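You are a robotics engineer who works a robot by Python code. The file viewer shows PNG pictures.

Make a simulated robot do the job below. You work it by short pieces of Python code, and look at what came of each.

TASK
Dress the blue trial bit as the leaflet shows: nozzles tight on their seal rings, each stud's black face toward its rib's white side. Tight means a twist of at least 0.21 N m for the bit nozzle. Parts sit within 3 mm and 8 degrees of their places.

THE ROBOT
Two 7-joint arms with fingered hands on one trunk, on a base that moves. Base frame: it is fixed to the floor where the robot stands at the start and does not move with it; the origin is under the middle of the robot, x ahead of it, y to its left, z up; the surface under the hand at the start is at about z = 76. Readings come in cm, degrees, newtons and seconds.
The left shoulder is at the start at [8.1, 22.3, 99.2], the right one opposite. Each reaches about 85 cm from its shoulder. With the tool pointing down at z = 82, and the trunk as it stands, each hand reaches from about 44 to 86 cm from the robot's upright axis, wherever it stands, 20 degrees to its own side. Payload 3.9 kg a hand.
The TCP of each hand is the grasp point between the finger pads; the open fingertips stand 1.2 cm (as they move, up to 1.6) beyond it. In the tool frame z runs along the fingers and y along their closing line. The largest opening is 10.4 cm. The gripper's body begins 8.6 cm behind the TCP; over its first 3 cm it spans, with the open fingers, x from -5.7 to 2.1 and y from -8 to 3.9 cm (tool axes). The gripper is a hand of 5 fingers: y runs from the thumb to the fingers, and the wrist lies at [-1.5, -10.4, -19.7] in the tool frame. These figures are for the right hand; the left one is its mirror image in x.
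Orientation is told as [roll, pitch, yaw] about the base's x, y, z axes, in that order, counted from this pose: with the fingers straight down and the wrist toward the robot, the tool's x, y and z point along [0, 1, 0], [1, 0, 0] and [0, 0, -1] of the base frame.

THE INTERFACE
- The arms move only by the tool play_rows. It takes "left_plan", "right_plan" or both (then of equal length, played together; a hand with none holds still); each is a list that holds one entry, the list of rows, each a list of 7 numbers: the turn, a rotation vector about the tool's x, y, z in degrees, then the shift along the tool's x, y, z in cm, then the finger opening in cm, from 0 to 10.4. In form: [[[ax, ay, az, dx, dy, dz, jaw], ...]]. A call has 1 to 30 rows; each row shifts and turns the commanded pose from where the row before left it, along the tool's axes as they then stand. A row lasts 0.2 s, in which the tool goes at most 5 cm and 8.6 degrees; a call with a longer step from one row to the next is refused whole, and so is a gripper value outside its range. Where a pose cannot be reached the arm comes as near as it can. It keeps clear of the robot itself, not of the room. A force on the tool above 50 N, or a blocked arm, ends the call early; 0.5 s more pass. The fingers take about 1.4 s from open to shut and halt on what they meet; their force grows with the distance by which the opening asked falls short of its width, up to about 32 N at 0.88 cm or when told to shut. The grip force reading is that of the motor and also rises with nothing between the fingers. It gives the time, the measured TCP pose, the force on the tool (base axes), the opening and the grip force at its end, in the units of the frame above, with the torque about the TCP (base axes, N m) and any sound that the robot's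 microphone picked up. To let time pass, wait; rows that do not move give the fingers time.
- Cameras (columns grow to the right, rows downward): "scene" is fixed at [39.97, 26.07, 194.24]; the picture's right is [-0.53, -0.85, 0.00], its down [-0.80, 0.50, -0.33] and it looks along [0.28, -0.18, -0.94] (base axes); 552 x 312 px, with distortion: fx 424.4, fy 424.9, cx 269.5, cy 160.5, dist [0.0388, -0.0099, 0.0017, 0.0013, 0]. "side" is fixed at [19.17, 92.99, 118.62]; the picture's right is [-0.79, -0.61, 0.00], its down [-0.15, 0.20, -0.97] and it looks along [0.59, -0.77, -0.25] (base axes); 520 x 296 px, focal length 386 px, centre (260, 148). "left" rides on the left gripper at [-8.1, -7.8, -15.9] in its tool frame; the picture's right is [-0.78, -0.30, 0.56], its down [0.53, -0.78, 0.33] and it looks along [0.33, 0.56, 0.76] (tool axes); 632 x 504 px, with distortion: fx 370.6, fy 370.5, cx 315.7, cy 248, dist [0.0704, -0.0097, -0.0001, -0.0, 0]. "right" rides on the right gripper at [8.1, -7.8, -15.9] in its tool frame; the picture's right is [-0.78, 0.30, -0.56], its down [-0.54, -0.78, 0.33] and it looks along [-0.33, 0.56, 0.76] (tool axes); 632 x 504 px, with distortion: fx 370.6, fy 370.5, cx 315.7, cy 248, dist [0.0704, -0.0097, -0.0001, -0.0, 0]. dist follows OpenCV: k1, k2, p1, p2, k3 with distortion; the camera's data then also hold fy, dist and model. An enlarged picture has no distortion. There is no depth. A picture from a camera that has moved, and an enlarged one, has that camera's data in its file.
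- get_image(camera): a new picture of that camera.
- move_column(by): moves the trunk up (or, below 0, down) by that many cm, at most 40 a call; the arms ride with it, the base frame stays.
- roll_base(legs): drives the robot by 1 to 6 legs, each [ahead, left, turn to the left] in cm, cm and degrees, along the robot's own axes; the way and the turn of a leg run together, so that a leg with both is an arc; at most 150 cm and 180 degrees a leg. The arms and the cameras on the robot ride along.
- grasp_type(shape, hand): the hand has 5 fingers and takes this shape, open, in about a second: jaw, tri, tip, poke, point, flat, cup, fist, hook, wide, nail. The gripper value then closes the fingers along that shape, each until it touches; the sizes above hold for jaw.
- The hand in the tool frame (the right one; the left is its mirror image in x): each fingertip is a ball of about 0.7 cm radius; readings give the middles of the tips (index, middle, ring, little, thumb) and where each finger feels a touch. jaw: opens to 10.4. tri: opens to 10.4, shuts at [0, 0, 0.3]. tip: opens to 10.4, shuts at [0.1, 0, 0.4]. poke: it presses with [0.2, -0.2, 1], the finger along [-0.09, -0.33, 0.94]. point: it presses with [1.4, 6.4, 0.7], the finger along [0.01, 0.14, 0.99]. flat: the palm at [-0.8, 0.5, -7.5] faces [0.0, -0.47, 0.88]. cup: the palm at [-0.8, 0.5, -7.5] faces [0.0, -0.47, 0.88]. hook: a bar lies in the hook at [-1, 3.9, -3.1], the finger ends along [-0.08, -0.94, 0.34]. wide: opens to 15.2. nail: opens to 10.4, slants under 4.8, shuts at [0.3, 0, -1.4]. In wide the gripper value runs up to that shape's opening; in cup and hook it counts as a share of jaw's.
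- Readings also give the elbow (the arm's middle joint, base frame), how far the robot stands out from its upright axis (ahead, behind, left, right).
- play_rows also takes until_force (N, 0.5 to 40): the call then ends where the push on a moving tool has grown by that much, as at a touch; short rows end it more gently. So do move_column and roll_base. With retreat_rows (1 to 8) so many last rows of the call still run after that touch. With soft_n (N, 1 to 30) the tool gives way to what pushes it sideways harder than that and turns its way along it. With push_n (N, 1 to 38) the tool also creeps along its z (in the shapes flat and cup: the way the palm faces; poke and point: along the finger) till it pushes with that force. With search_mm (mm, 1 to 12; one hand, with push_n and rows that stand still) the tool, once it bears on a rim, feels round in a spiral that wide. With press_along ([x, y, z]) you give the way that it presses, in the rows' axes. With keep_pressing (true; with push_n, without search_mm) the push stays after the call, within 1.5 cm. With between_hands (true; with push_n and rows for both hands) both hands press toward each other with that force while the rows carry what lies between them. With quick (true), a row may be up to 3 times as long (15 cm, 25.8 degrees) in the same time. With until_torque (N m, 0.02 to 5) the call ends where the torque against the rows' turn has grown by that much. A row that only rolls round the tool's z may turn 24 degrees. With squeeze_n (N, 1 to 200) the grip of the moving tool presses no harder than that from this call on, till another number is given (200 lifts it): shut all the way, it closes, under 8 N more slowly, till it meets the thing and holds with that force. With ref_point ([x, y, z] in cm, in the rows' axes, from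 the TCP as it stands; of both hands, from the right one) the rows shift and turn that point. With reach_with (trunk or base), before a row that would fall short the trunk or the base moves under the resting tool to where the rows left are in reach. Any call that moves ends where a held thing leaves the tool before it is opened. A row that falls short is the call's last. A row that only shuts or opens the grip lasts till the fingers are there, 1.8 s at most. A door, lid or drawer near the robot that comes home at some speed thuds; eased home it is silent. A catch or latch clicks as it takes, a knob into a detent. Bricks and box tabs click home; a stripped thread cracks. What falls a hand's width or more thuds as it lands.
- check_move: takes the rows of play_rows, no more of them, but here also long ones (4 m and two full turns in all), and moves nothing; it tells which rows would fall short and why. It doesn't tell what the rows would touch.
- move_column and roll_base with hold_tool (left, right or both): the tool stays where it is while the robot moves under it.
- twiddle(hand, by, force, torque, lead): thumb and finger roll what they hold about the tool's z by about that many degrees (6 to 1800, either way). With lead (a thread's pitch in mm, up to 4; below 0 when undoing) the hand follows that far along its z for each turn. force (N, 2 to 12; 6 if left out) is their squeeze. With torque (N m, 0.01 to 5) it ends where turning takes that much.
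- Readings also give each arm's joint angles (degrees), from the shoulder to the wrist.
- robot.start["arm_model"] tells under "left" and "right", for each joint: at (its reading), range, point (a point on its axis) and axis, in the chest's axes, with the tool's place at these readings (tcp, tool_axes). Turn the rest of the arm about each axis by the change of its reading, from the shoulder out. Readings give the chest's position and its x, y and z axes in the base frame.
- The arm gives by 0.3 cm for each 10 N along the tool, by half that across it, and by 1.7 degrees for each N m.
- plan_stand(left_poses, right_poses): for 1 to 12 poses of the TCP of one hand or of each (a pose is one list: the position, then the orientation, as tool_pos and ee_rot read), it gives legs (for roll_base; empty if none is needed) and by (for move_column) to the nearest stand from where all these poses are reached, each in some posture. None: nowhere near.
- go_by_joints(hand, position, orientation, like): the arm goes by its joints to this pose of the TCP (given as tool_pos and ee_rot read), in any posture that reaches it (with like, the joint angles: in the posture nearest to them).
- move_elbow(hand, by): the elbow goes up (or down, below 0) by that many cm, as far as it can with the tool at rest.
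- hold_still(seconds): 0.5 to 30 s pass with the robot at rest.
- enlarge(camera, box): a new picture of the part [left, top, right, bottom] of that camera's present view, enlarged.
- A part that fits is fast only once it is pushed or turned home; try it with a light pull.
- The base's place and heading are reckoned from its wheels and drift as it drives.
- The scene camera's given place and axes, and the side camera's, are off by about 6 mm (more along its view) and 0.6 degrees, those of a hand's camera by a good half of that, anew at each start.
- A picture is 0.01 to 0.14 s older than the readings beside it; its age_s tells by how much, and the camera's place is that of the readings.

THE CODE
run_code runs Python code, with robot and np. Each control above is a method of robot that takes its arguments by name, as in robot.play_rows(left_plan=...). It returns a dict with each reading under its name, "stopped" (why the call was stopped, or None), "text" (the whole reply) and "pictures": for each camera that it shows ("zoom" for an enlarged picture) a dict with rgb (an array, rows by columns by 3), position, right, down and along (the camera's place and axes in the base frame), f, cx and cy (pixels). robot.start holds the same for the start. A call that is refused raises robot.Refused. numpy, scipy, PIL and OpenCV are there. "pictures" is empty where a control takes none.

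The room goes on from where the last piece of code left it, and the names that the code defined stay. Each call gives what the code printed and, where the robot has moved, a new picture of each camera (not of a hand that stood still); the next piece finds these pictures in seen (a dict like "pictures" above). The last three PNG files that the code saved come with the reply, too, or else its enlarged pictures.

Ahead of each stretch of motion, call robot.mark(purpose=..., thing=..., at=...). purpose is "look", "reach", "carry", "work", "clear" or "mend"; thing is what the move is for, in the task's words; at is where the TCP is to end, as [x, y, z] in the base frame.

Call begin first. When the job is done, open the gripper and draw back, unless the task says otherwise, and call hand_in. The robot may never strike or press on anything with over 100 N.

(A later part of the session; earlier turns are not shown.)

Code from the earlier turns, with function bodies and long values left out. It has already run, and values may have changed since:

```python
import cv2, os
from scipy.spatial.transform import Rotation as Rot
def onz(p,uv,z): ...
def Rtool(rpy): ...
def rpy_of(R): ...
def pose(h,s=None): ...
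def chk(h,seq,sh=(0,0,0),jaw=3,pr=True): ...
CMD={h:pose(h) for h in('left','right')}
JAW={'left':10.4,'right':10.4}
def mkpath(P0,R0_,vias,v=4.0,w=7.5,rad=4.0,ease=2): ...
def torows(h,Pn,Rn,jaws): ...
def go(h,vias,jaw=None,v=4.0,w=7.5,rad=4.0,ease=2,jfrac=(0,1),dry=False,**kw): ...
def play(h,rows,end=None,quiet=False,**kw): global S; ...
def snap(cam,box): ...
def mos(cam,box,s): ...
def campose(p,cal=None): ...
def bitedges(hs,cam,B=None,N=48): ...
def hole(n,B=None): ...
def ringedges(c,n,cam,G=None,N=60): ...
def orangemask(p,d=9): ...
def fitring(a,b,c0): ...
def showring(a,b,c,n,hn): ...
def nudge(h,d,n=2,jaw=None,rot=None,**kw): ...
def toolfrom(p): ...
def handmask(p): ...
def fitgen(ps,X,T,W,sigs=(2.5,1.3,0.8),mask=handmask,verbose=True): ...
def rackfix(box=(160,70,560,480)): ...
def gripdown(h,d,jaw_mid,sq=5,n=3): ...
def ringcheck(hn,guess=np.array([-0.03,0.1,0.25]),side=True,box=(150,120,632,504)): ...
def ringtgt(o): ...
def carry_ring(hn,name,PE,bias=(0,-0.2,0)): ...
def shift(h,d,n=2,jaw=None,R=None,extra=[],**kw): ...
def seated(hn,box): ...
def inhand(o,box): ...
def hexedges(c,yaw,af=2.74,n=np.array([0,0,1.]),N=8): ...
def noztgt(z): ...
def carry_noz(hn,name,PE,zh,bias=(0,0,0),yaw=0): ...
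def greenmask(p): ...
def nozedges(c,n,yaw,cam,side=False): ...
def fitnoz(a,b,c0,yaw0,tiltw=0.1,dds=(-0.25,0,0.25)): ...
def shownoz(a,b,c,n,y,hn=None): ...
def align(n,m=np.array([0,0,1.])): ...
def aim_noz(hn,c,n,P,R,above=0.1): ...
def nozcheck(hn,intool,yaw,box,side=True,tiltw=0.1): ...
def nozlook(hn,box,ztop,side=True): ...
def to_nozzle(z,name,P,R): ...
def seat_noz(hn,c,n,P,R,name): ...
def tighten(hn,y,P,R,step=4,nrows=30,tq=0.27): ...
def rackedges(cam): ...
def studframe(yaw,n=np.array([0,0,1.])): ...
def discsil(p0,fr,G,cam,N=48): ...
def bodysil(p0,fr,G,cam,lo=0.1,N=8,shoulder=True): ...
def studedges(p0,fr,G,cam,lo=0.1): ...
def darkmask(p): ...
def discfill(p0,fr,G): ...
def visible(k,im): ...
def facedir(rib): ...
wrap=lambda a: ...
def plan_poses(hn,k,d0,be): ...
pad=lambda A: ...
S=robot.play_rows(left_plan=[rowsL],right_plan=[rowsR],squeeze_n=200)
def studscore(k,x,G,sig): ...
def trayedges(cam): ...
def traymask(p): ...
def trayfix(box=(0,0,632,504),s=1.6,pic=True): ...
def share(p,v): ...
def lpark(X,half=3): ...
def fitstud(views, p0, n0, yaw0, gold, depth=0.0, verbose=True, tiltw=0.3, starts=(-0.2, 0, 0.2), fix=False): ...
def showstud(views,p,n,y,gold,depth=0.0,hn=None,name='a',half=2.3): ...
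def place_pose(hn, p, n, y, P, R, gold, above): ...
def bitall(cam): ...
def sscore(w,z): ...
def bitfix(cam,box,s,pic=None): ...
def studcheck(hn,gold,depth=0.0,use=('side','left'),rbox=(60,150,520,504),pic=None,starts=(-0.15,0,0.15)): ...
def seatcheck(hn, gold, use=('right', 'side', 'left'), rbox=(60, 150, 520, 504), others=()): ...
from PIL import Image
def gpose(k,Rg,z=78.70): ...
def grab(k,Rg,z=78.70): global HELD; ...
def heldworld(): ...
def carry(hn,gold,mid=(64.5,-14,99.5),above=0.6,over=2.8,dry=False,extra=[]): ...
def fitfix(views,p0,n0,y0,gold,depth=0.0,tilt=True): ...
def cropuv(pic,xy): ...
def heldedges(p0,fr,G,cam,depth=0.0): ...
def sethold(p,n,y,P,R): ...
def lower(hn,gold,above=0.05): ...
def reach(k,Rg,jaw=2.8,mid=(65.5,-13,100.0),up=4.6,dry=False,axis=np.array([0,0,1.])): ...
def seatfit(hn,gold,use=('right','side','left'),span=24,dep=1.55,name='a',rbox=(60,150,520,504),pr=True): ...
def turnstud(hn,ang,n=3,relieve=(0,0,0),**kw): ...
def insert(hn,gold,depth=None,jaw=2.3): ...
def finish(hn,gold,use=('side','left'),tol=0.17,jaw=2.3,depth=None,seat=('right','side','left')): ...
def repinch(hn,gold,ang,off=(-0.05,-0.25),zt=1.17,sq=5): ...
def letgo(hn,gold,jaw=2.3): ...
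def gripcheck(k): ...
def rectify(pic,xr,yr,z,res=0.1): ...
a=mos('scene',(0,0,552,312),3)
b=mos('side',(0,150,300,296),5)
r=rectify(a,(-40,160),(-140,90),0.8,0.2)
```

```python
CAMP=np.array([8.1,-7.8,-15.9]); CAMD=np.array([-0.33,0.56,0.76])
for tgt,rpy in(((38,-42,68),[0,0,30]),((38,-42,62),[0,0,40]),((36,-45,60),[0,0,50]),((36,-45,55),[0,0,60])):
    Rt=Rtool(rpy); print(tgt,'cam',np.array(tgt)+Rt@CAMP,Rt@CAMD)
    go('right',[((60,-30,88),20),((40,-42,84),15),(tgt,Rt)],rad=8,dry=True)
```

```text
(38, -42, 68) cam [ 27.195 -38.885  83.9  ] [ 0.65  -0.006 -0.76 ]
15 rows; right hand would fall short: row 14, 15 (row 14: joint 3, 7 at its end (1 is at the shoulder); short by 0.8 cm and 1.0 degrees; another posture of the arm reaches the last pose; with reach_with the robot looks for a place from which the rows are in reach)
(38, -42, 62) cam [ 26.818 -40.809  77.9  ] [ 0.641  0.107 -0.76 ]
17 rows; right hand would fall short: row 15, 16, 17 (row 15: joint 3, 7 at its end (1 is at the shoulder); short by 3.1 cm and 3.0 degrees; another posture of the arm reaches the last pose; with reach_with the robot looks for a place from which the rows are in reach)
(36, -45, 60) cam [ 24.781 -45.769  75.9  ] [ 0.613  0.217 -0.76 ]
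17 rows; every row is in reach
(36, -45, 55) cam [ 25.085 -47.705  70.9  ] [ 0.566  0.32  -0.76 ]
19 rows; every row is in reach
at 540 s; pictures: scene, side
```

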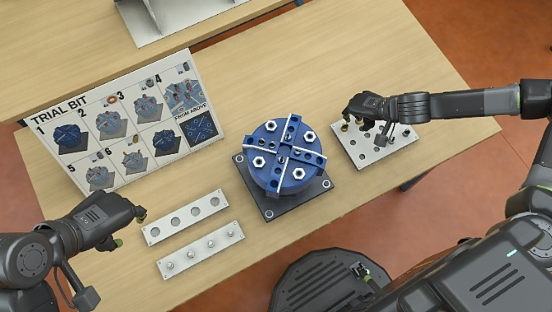

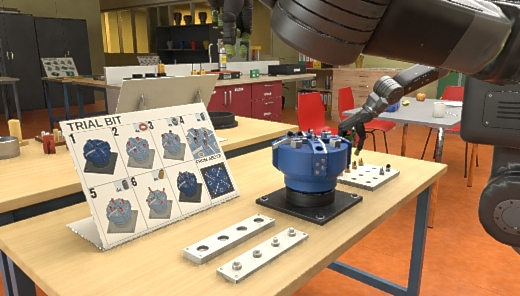

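```python
robot.mark(purpose='look',thing='dropped grey stud',at=[36,-45,55])
go('right',[((60,-30,88),20),((40,-42,84),20),((36,-45,55),60)],rad=8)
a=mos('right',(0,0,632,504),2.6); Image.fromarray(a['rgb']).save('a.png'); VA=a
```

```text
t=544.1 stopped=None
 right P=[35.87, -45.03, 55.01] rpy=[0.4, -0.3, 59.8] F=[-0.4, -0.2, -0.1] T=[-0.02, 0.01, -0.02] open=2.89 grip=0.0 {"right joints allow a turn about the tool's z of": [30.0, -20.0]}
  err [-0.13 -0.03  0.01] [ 0.46   0.196 -0.199]
at 544 s; pictures: scene, right, side, a.png
```

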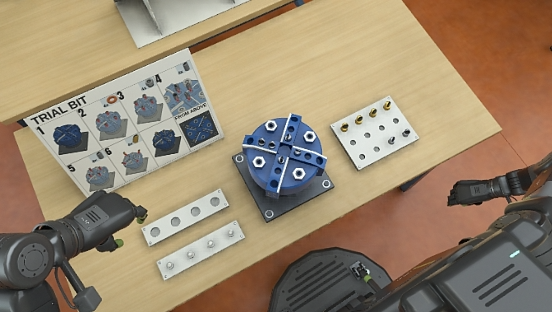

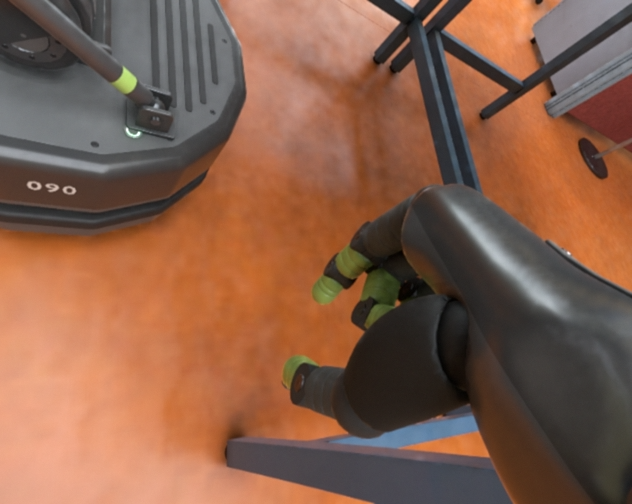

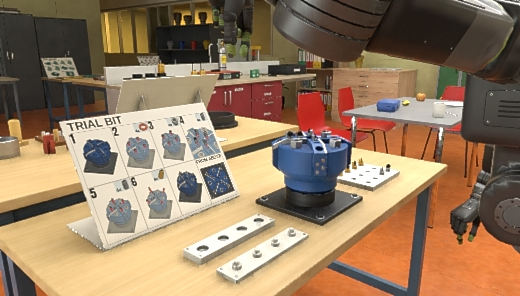

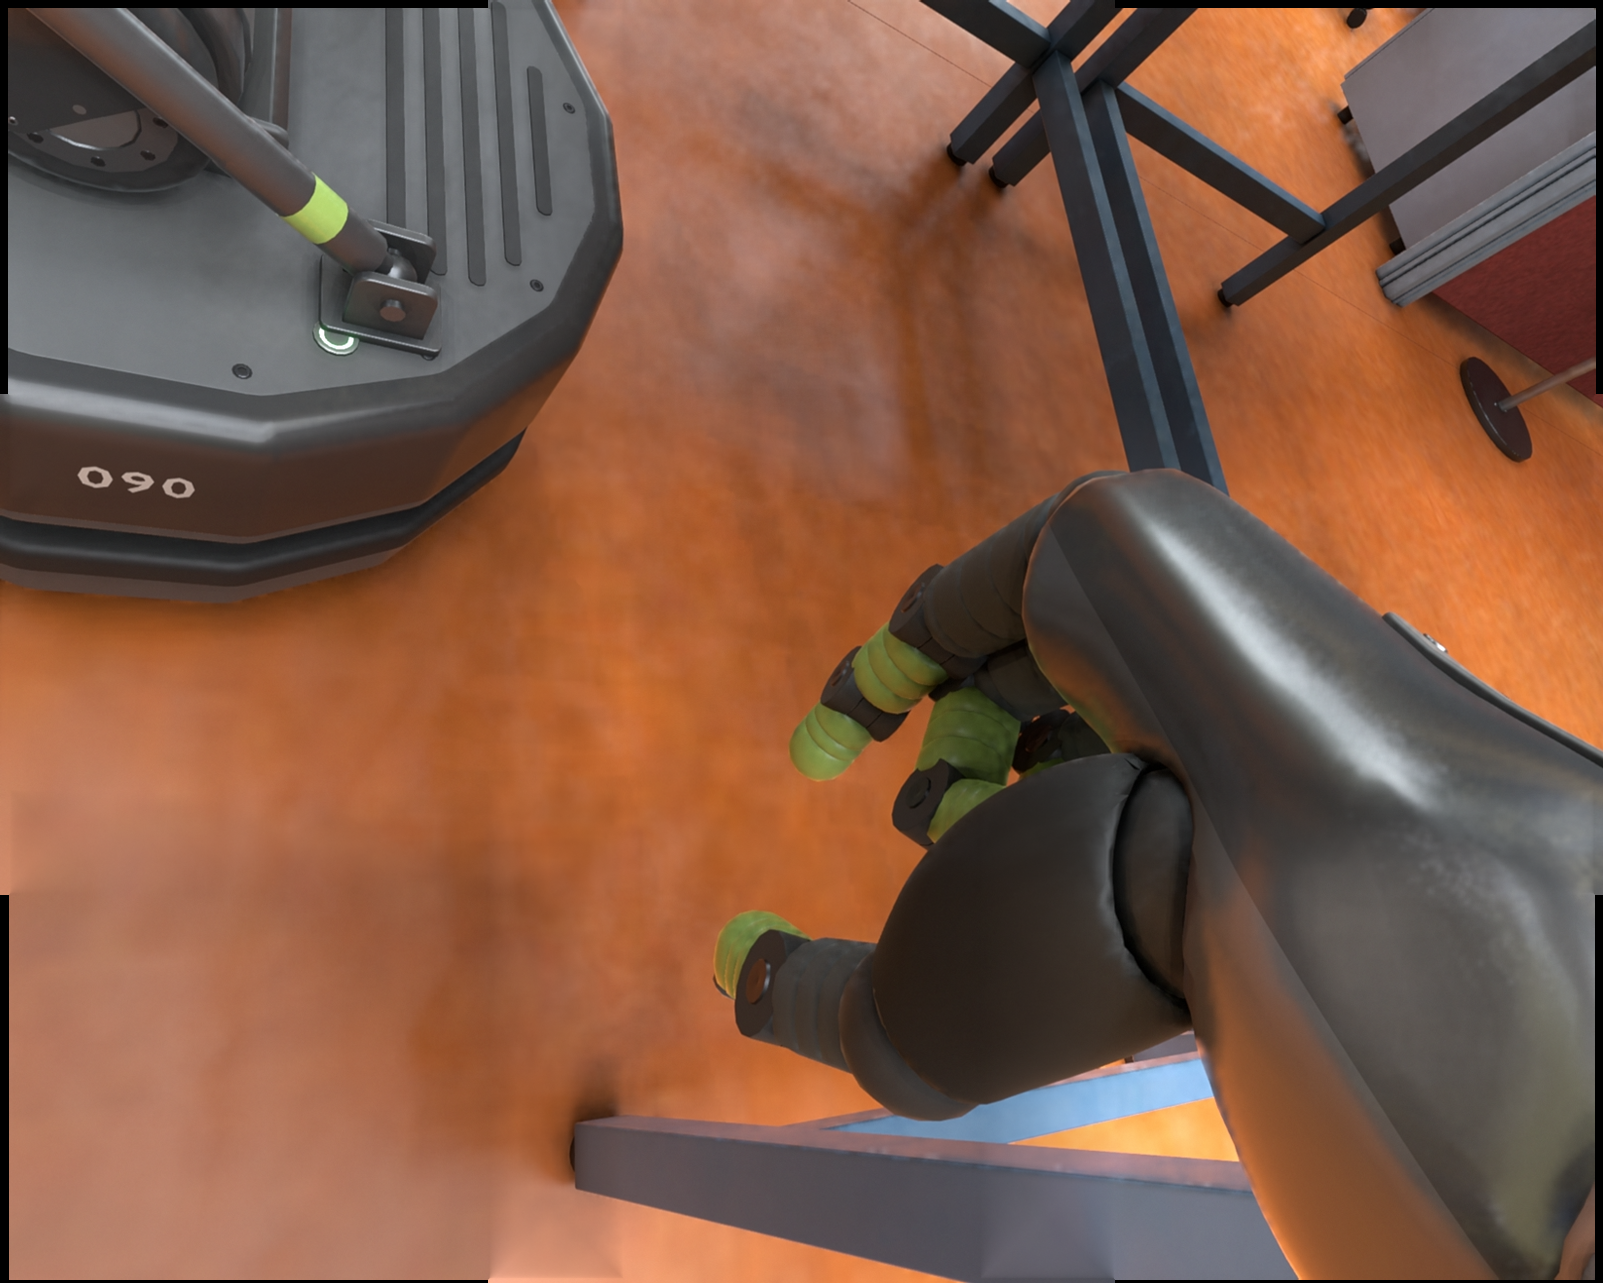

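```python
def rect2(pic,xr,yr,z,res):
    xs=np.arange(xr[1],xr[0],-res); ys=np.arange(yr[1],yr[0],-res); Xg=np.stack(np.meshgrid(xs,ys,indexing='ij'),-1); Xg=np.concatenate([Xg,np.full(Xg.shape[:2]+(1,),float(z))],-1)
    im=rectify(pic,xr,yr,z,res); front=((Xg-campose(pic)[1])@np.array(pic['along']))>1; im[~front]=0; return im
vs=mos('side',(0,0,520,296),3)
Image.fromarray(np.hstack([rect2(VA,(-80,220),(-170,130),0.8,0.35),rect2(vs,(-80,220),(-170,130),0.8,0.35)])).save('a.png')
```

```text
at 544 s; pictures: a.png
```

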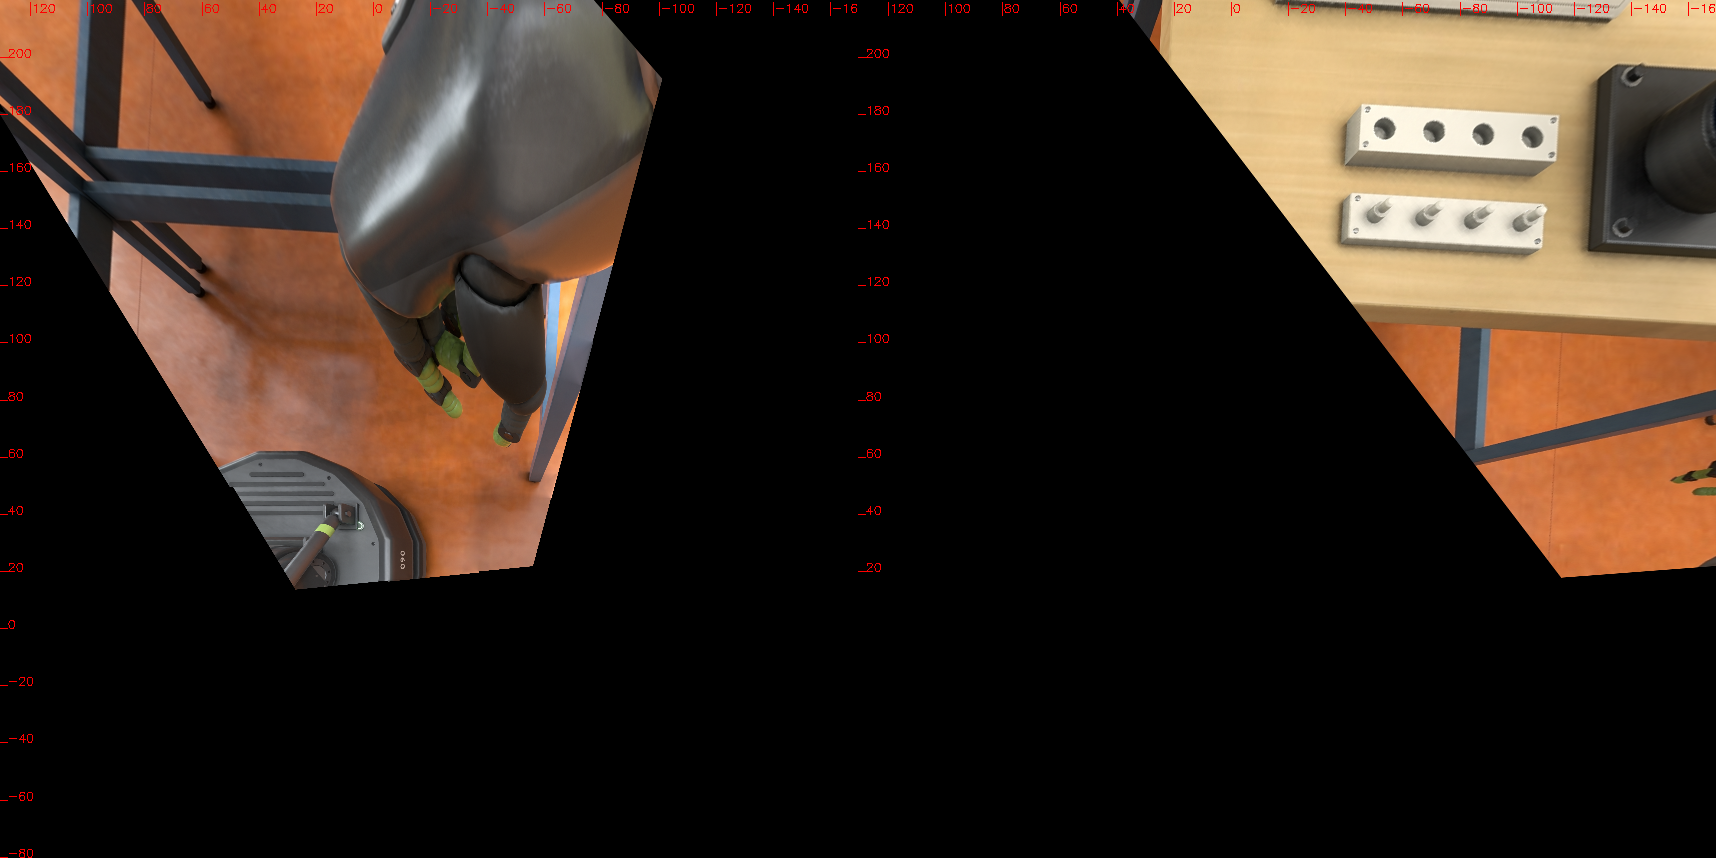

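```python
HM=np.ones((504,632),np.uint8); cv2.fillPoly(HM,[np.array([(310,290),(350,240),(415,195),(455,185),(632,290),(632,504),(500,504),(468,405),(365,437),(283,385),(285,360),(345,365)])],0)
CR=np.array([[-0.78,0.30,-0.56],[-0.54,-0.78,0.33],[-0.33,0.56,0.76]])
def vis(P,R,X):
    q=(X-(P+R@CAMP))@R@CR.T; z=np.maximum(q[:,2],1e-3); u=315.7+375*q[:,0]/z; v=248+375*q[:,1]/z
    ok=(q[:,2]>1)&(u>=0)&(u<631)&(v>=0)&(v<503); o=np.zeros(len(X),bool); o[ok]=HM[v[ok].astype(int),u[ok].astype(int)]>0; return o
def grid(x0,x1,y0,y1,s=5): return np.array([[x,y,0.8] for x in np.arange(x0,x1,s) for y in np.arange(y0,y1,s)])
GB=grid(-90,22,-75,5); GF=grid(80,200,-80,15)
P0,R0_=pose('right'); print(S['right_joint angles'])
def cands(G,N=3000,box=((20,38),(-60,-42),(50,75)),seed=0):
    rng=np.random.default_rng(seed); out=[]
    for i in range(N):
        P=np.array([rng.uniform(*b) for b in box]); rv=rng.normal(size=3); rv*=np.radians(rng.uniform(20,110))/np.linalg.norm(rv); R=Rot.from_rotvec(rv).as_matrix()@R0_
        c=vis(P,R,G).mean(); out.append((c-0.002*np.degrees(np.linalg.norm(rv))-0.002*np.linalg.norm(P-P0),c,P,R))
    return sorted(out,key=lambda t:-t[0])
for nm,G in(('back',GB),('front',GF)):
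    n_=0
    for s_,c,P,R in cands(G)[:60]:
        o=chk('right',[(P,R)],pr=False)
        if o['text'].startswith('every'):
            print(nm,round(c,2),P.round(0),rpy_of(R).round(0),round(np.degrees(Rot.from_matrix(R@R0_.T).magnitude()))); n_+=1
            if n_>3: break
```

```text
[20.3, 63.0, -112.0, 50.1, -148.4, -49.7, -168.3]
front 1.0 [ 28. -51.  63.] [-20. -25.  30.] 46
front 0.97 [ 38. -52.  59.] [-20. -24.  37.] 41
front 0.98 [ 36. -53.  70.] [-20. -22.  38.] 39
front 0.95 [ 21. -59.  65.] [-16. -14.  32.] 36
at 544 s; pictures: scene, side
```

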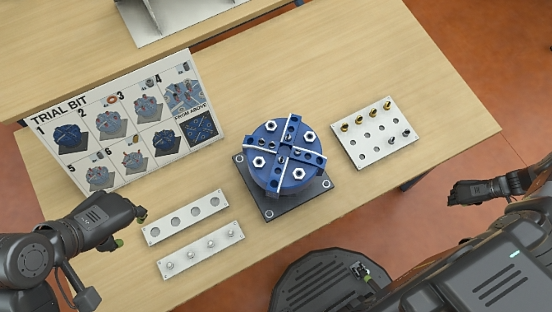

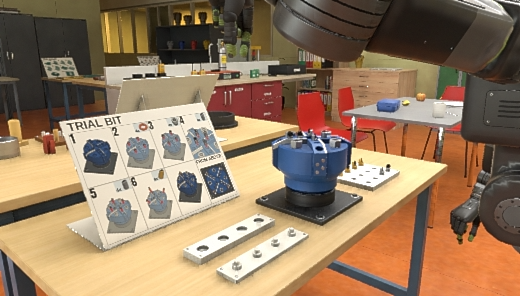

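```python
Rt=Rtool([-20,-23,33]); Pt=np.array([33,-52,63.]); print(vis(Pt,Rt,GF).mean())
go('right',[(Pt,Rt)],dry=True)
robot.mark(purpose='look',thing='dropped grey stud',at=[33,-52,63])
go('right',[(Pt,Rt)])
a=mos('right',(0,0,632,504),2.6); Image.fromarray(a['rgb']).save('a.png'); VB=a; print(S['right_joint angles'])
```

```text
0.9890350877192983
8 rows; every row is in reach
t=546.9 stopped=None
 right P=[32.96, -51.85, 62.65] rpy=[-20.3, -23.1, 33.5] F=[-0.5, 0.2, 0.1] T=[-0.02, 0.02, -0.03] open=2.89 grip=0.1 {"right joints allow a turn about the tool's z of": [110.0, 0.0]}
  err [-0.04  0.15 -0.35] [-0.176 -0.235  0.383]
[-42.0, 53.0, -17.0, 47.7, -158.3, -65.6, -173.1]
at 547 s; pictures: scene, right, side, a.png
```

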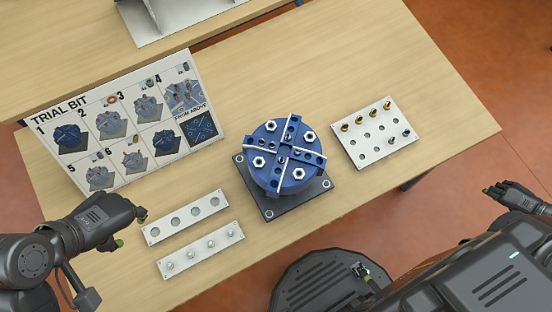

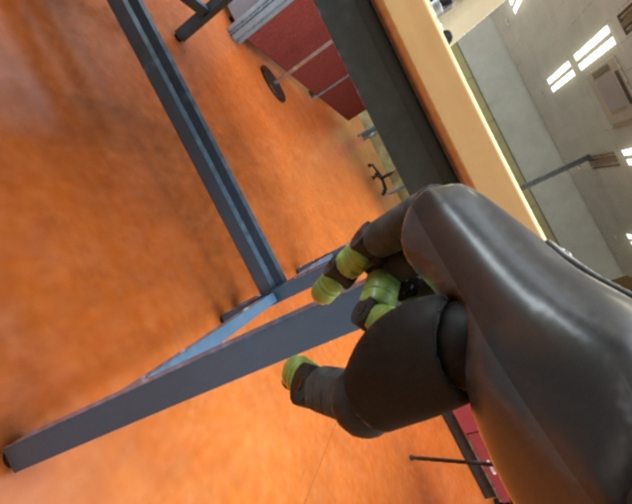

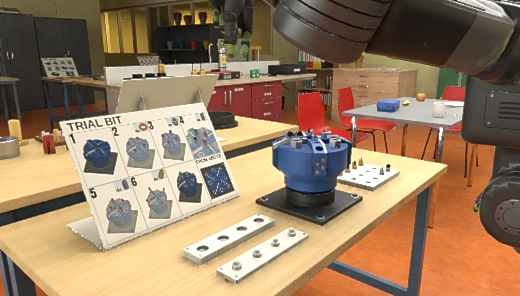

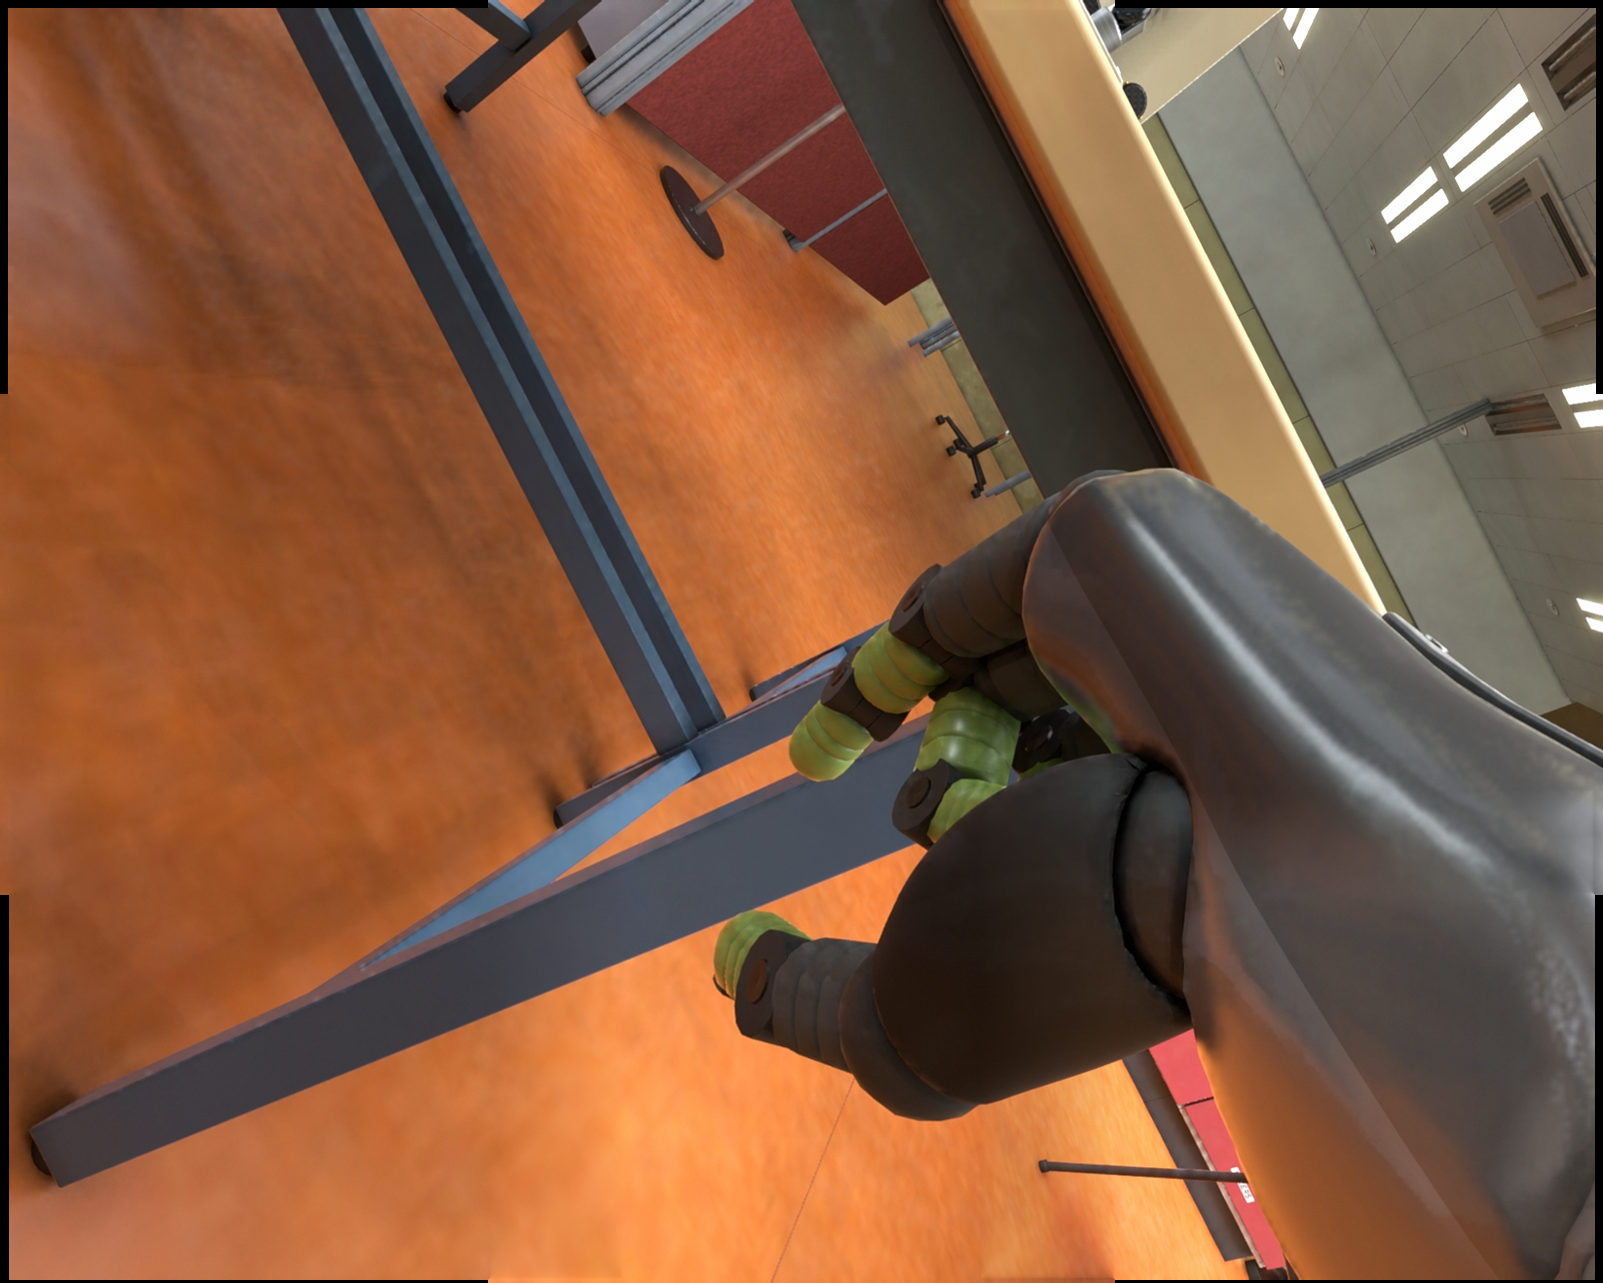

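```python
P0,R0_=pose('right')
GB=grid(-110,22,-100,10)
res_=[]
for Pt in([30,-60,70],[20,-62,70],[35,-60,85],[10,-62,75],[25,-55,60]):
    for yaw in(-90,-110,-130,-150):
        for ro,pi in((0,0),(0,15),(-15,15),(15,15),(0,30),(-15,0)):
            Rt=Rot.from_euler('xy',[ro,pi],degrees=True).as_matrix()@Rtool([0,0,yaw]); res_.append((vis(np.array(Pt),Rt,GB).mean(),Pt,yaw,ro,pi,Rt))
res_.sort(key=lambda t:-t[0]); n_=0
for c,Pt,yaw,ro,pi,Rt in res_[:40]:
    o=chk('right',[((P0+Pt)/2,-40),(Pt,Rt)],pr=False); t=o['text'].split('\n')[0]
    print(round(c,2),Pt,yaw,ro,pi,t[:110]); n_+=t.startswith('every')
    if n_>3: break
```

```text
0.89 [35, -60, 85] -150 15 15 right hand would fall short: row 1, 2 (row 1: joint 1, 5 at its end (1 is at the shoulder); short by 6.4 cm an
0.81 [30, -60, 70] -150 15 15 right hand would fall short: row 2 (row 2: joint 5 at its end (1 is at the shoulder); short by 4.1 cm and 84.0
0.78 [35, -60, 85] -130 15 15 right hand would fall short: row 1, 2 (row 1: joint 1, 5 at its end (1 is at the shoulder); short by 6.4 cm an
0.77 [25, -55, 60] -150 15 15 right hand would fall short: row 2 (row 2: joint 5, 7 at its end (1 is at the shoulder); short by 3.5 cm and 8
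0.76 [20, -62, 70] -150 15 15 right hand would fall short: row 1, 2 (row 1: joint 1, 5 at its end (1 is at the shoulder); short by 2.2 cm an
0.74 [10, -62, 75] -150 15 15 right hand would fall short: row 1, 2 (row 1: joint 1, 5 at its end (1 is at the shoulder); short by 6.8 cm an
0.71 [35, -60, 85] -150 0 30 right hand would fall short: row 1, 2 (row 1: joint 1, 5 at its end (1 is at the shoulder); short by 6.4 cm an
0.69 [30, -60, 70] -150 0 30 right hand would fall short: row 2 (row 2: joint 5, 7 at its end (1 is at the shoulder); short by 4.6 cm and 9
0.69 [35, -60, 85] -150 0 15 right hand would fall short: row 1, 2 (row 1: joint 1, 5 at its end (1 is at the shoulder); short by 6.4 cm an
0.68 [35, -60, 85] -130 0 30 right hand would fall short: row 1, 2 (row 1: joint 1, 5 at its end (1 is at the shoulder); short by 6.4 cm an
0.68 [25, -55, 60] -150 0 30 right hand would fall short: row 2 (row 2: joint 5, 7 at its end (1 is at the shoulder); short by 3.4 cm and 9
0.68 [30, -60, 70] -130 15 15 every row is in reach
0.68 [10, -62, 75] -130 15 15 right hand would fall short: row 1, 2 (row 1: joint 1, 5 at its end (1 is at the shoulder); short by 6.8 cm an
0.67 [20, -62, 70] -130 15 15 right hand would fall short: row 1, 2 (row 1: joint 1, 5 at its end (1 is at the shoulder); short by 2.2 cm an
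0.67 [25, -55, 60] -130 0 30 right hand would fall short: row 2 (row 2: joint 5, 7 at its end (1 is at the shoulder); short by 3.4 cm and 7
0.65 [25, -55, 60] -130 15 15 right hand would fall short: row 2 (row 2: joint 5, 7 at its end (1 is at the shoulder); short by 3.2 cm and 6
0.65 [30, -60, 70] -130 0 30 right hand would fall short: row 2 (row 2: joint 5, 7 at its end (1 is at the shoulder); short by 4.3 cm and 7
0.64 [35, -60, 85] -110 15 15 right hand would fall short: row 1, 2 (row 1: joint 1, 5 at its end (1 is at the shoulder); short by 6.4 cm an
0.63 [20, -62, 70] -150 0 30 right hand would fall short: row 1, 2 (row 1: joint 1, 5 at its end (1 is at the shoulder); short by 2.2 cm an
0.62 [30, -60, 70] -150 0 15 right hand would fall short: row 2 (row 2: joint 5, 7 at its end (1 is at the shoulder); short by 4.3 cm and 8
0.6 [25, -55, 60] -150 0 15 right hand would fall short: row 2 (row 2: joint 5, 7 at its end (1 is at the shoulder); short by 3.3 cm and 8
0.6 [35, -60, 85] -130 0 15 right hand would fall short: row 1, 2 (row 1: joint 1, 5 at its end (1 is at the shoulder); short by 6.4 cm an
0.59 [20, -62, 70] -150 0 15 right hand would fall short: row 1, 2 (row 1: joint 1, 5 at its end (1 is at the shoulder); short by 2.2 cm an
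0.59 [10, -62, 75] -110 15 15 right hand would fall short: row 1, 2 (row 1: joint 1, 5 at its end (1 is at the shoulder); short by 6.8 cm an
0.59 [35, -60, 85] -110 0 30 right hand would fall short: row 1, 2 (row 1: joint 1, 5 at its end (1 is at the shoulder); short by 6.4 cm an
0.58 [10, -62, 75] -150 0 15 right hand would fall short: row 1, 2 (row 1: joint 1, 5 at its end (1 is at the shoulder); short by 6.8 cm an
0.58 [20, -62, 70] -130 0 30 right hand would fall short: row 1, 2 (row 1: joint 1, 5 at its end (1 is at the shoulder); short by 2.2 cm an
0.57 [25, -55, 60] -150 0 0 right hand would fall short: row 2 (row 2: joint 5, 7 at its end (1 is at the shoulder); short by 3.1 cm and 7
0.57 [35, -60, 85] -150 0 0 right hand would fall short: row 1, 2 (row 1: joint 1, 5 at its end (1 is at the shoulder); short by 6.4 cm an
0.57 [10, -62, 75] -150 0 0 right hand would fall short: row 1, 2 (row 1: joint 1, 5 at its end (1 is at the shoulder); short by 6.8 cm an
0.57 [10, -62, 75] -150 0 30 right hand would fall short: row 1, 2 (row 1: joint 1, 5 at its end (1 is at the shoulder); short by 6.8 cm an
0.56 [30, -60, 70] -150 0 0 right hand would fall short: row 2 (row 2: joint 5 at its end (1 is at the shoulder); short by 4.1 cm and 78.0
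0.56 [20, -62, 70] -110 15 15 right hand would fall short: row 1, 2 (row 1: joint 1, 5 at its end (1 is at the shoulder); short by 2.2 cm an
0.56 [25, -55, 60] -110 0 30 right hand would fall short: row 2 (row 2: joint 5, 7 at its end (1 is at the shoulder); short by 3.2 cm and 5
0.55 [30, -60, 70] -110 0 30 right hand would fall short: row 2 (row 2: joint 5, 7 at its end (1 is at the shoulder); short by 4.0 cm and 5
0.54 [20, -62, 70] -150 0 0 right hand would fall short: row 1, 2 (row 1: joint 1, 5 at its end (1 is at the shoulder); short by 2.2 cm an
0.54 [25, -55, 60] -130 0 15 right hand would fall short: row 2 (row 2: joint 5, 7 at its end (1 is at the shoulder); short by 3.1 cm and 6
0.54 [30, -60, 70] -110 15 15 every row is in reach
0.54 [30, -60, 70] -130 0 15 right hand would fall short: row 2 (row 2: joint 5 at its end (1 is at the shoulder); short by 4.1 cm and 66.0
0.52 [20, -62, 70] -130 0 15 right hand would fall short: row 1, 2 (row 1: joint 1, 5 at its end (1 is at the shoulder); short by 2.2 cm an
at 547 s; pictures: scene, side
```

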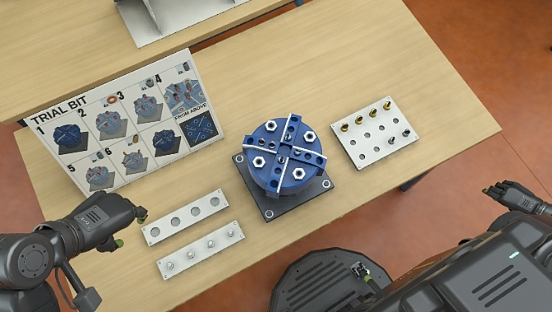

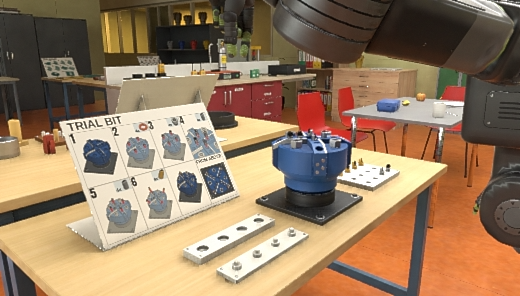

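```python
print(S['right_elbow'])
for v1,v2,v3 in((((36,-45,62),50),((42,-42,86),10),((44,-48,92),-160)),(((36,-48,75),30),((44,-44,90),-20),((44,-48,92),-160)),(((36,-45,58),55),((40,-42,84),20),((50,-45,92),-60))):
    o=chk('right',[v1,v2,((np.array(v2[0])+v3[0])/2,(v2[1]+v3[1])/2),v3],pr=False); print(o['text'].split('\n')[0][:260])
for Pt,yaw,ro,pi in(([44,-48,92],-160,0,0),([44,-48,92],-160,10,10),([40,-50,92],-165,15,15),([40,-55,90],-170,15,10)):
    Rt=Rot.from_euler('xy',[ro,pi],degrees=True).as_matrix()@Rtool([0,0,yaw]); print(Pt,yaw,vis(np.array(Pt),Rt,GB).mean(),np.array(Pt)+Rt@CAMP)
```

```text
[13.93, -43.05, 103.42]
every row is in reach
right hand would fall short: row 1, 2, 3, 4 (row 1: joint 1, 7 at its end (1 is at the shoulder); short by 8.2 cm and 19.0 degrees; another posture of the arm reaches the last pose; with reach_with the robot looks for a place from which the rows are in reach)
every row is in reach
[44, -48, 92] -160 0.7710437710437711 [ 54.1   -52.944 107.9  ]
[44, -48, 92] -160 0.9427609427609428 [ 56.517 -55.63  104.821]
[40, -50, 92] -165 0.9074074074074074 [ 52.889 -59.723 102.891]
[40, -55, 90] -170 0.9393939393939394 [ 51.319 -65.512 101.859]
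at 547 s; pictures: scene, side
```

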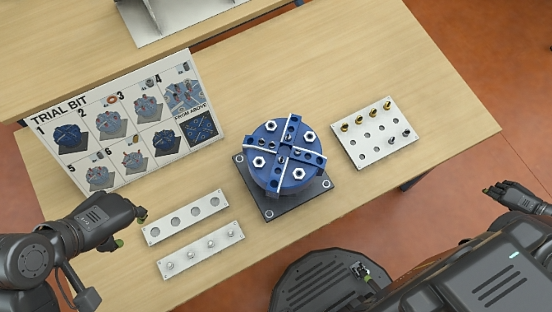

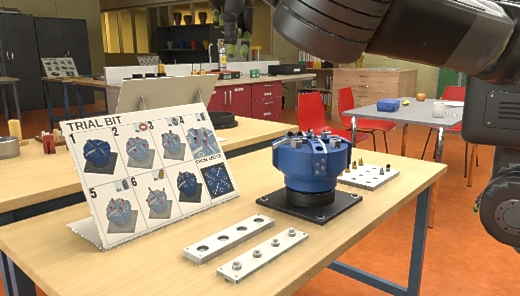

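```python
Rt=Rot.from_euler('xy',[10,10],degrees=True).as_matrix()@Rtool([0,0,-160])
def golong(h,vias,jaw=None,v=4.0,w=8.0,rad=4.0,ease=2,**kw):
    Pn,Rn=mkpath(*CMD[h],vias,v,w,rad,ease); n=len(Pn); j0=JAW[h]; j1=j0 if jaw is None else jaw
    rows,end=torows(h,Pn,Rn,j0+(j1-j0)*(np.arange(n)+1)/n); m=int(np.ceil(n/30)); sz=int(np.ceil(n/m))
    for i in range(m):
        ch=rows[i*sz:(i+1)*sz]; t=robot.check_move(**{h+'_plan':[ch]})['text'].split('\n')[0]
        if not t.startswith('every'): print('part',i,t); return False
        play(h,ch,end if i==m-1 else None,**kw)
        if S['stopped']: return False
    return True
robot.mark(purpose='look',thing='dropped grey stud',at=[44,-48,92])
ok=golong('right',[((36,-45,62),50),((42,-42,86),10),((43,-45,89),-75),((44,-48,92),Rt)],rad=5)
a=mos('right',(0,0,632,504),2.6); Image.fromarray(a['rgb']).save('a.png'); VC=a; print(S['right_joint angles'])
```

```text
t=552.4 stopped=None
 right P=[42.58, -43.6, 87.59] rpy=[-0.1, 0.0, -34.7] F=[0.2, -0.2, -1.1] T=[0.02, -0.02, 0.02] open=2.89 grip=0.0 {"right joints allow a turn about the tool's z of": [330.0, -30.0]}
t=558.3 stopped=None
 right P=[44.14, -48.2, 92.12] rpy=[-12.8, -6.3, -160.4] F=[0.0, 0.8, -2.0] T=[-0.01, 0.04, -0.02] open=2.89 grip=0.0 {"right joints allow a turn about the tool's z of": [200.0, -140.0]}
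  err [ 0.14 -0.2   0.12] [-0.085  0.279 -0.198]
[101.9, 88.9, -120.6, 98.8, -88.6, 115.3, -12.5]
at 558 s; pictures: scene, right, side, a.png
```

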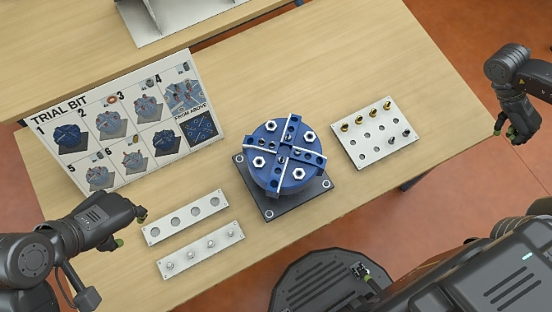

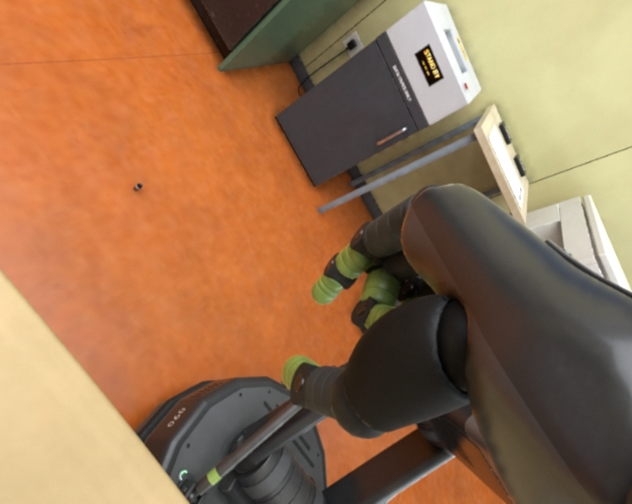

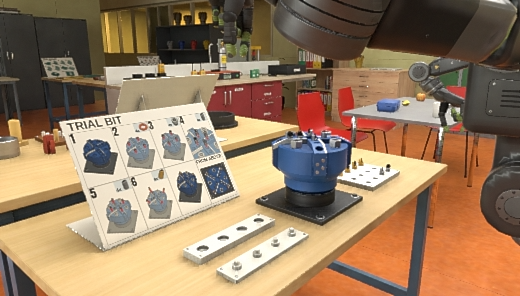

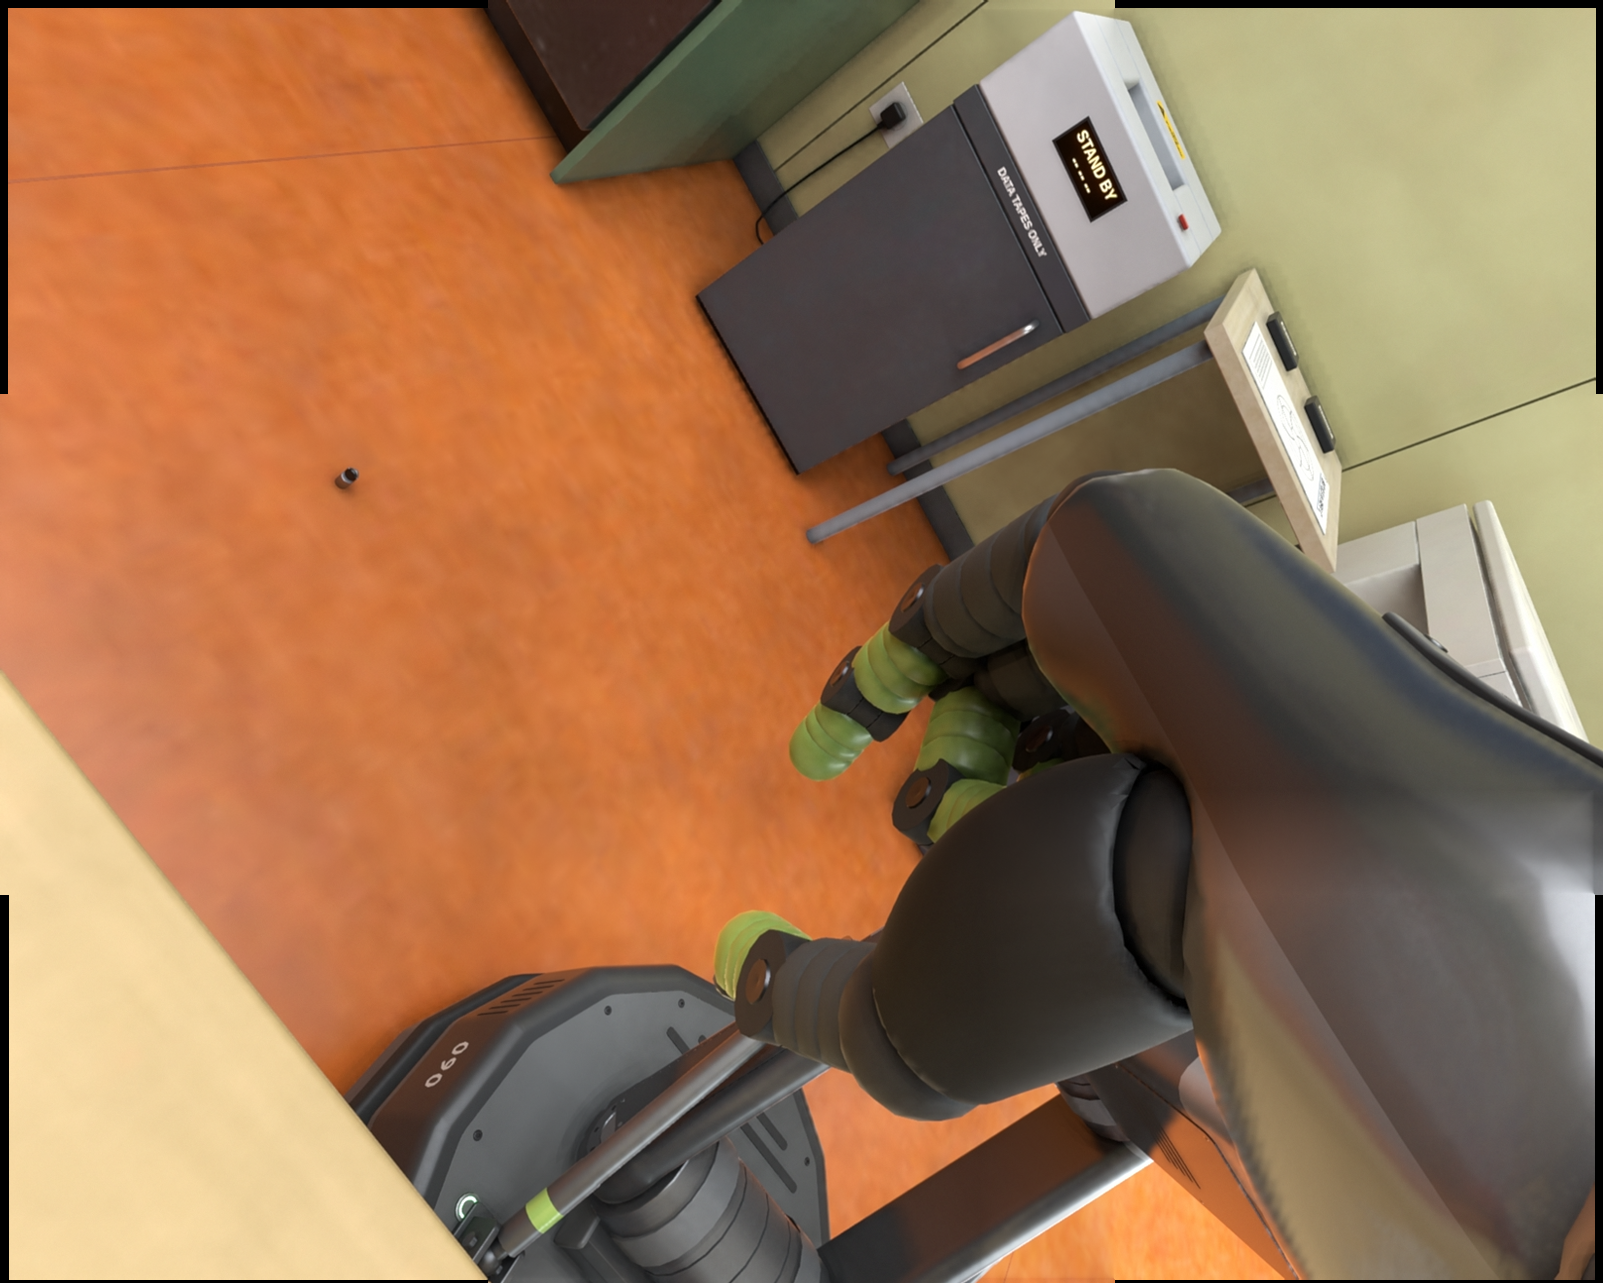

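```python
z=snap('right',[138-50,187-40,138+50,187+40]); Image.fromarray(z['rgb']).resize((1264,1008),Image.BICUBIC).save('a.png')
X=onz(VC,(347,477),0.8); print(X,campose(VC)[1])
Image.fromarray(rect2(VC,(-140,70),(-170,60),0.8,0.22)).save('b.png')
for nm,uv in(('cabinet corner',(555,180)),('shredder R',(697,298)),('shredder L',(798,473)),('table leg',(812,538)),('wall',(735,160)),('wall2',(950,560))): print(nm,onz(VC,uv,0))
```

```text
[-18.055 -70.714   0.8  ] [ 56.194 -56.05  104.716]
cabinet corner [-86.71  -98.494   0.   ]
shredder R [-104.736  -71.863    0.   ]
shredder L [-102.756  -34.271    0.   ]
table leg [-95.004 -23.013   0.   ]
wall [-145.665  -93.826    0.   ]
wall2 [-138.328    5.298    0.   ]
at 558 s; pictures: a.png, b.png
```

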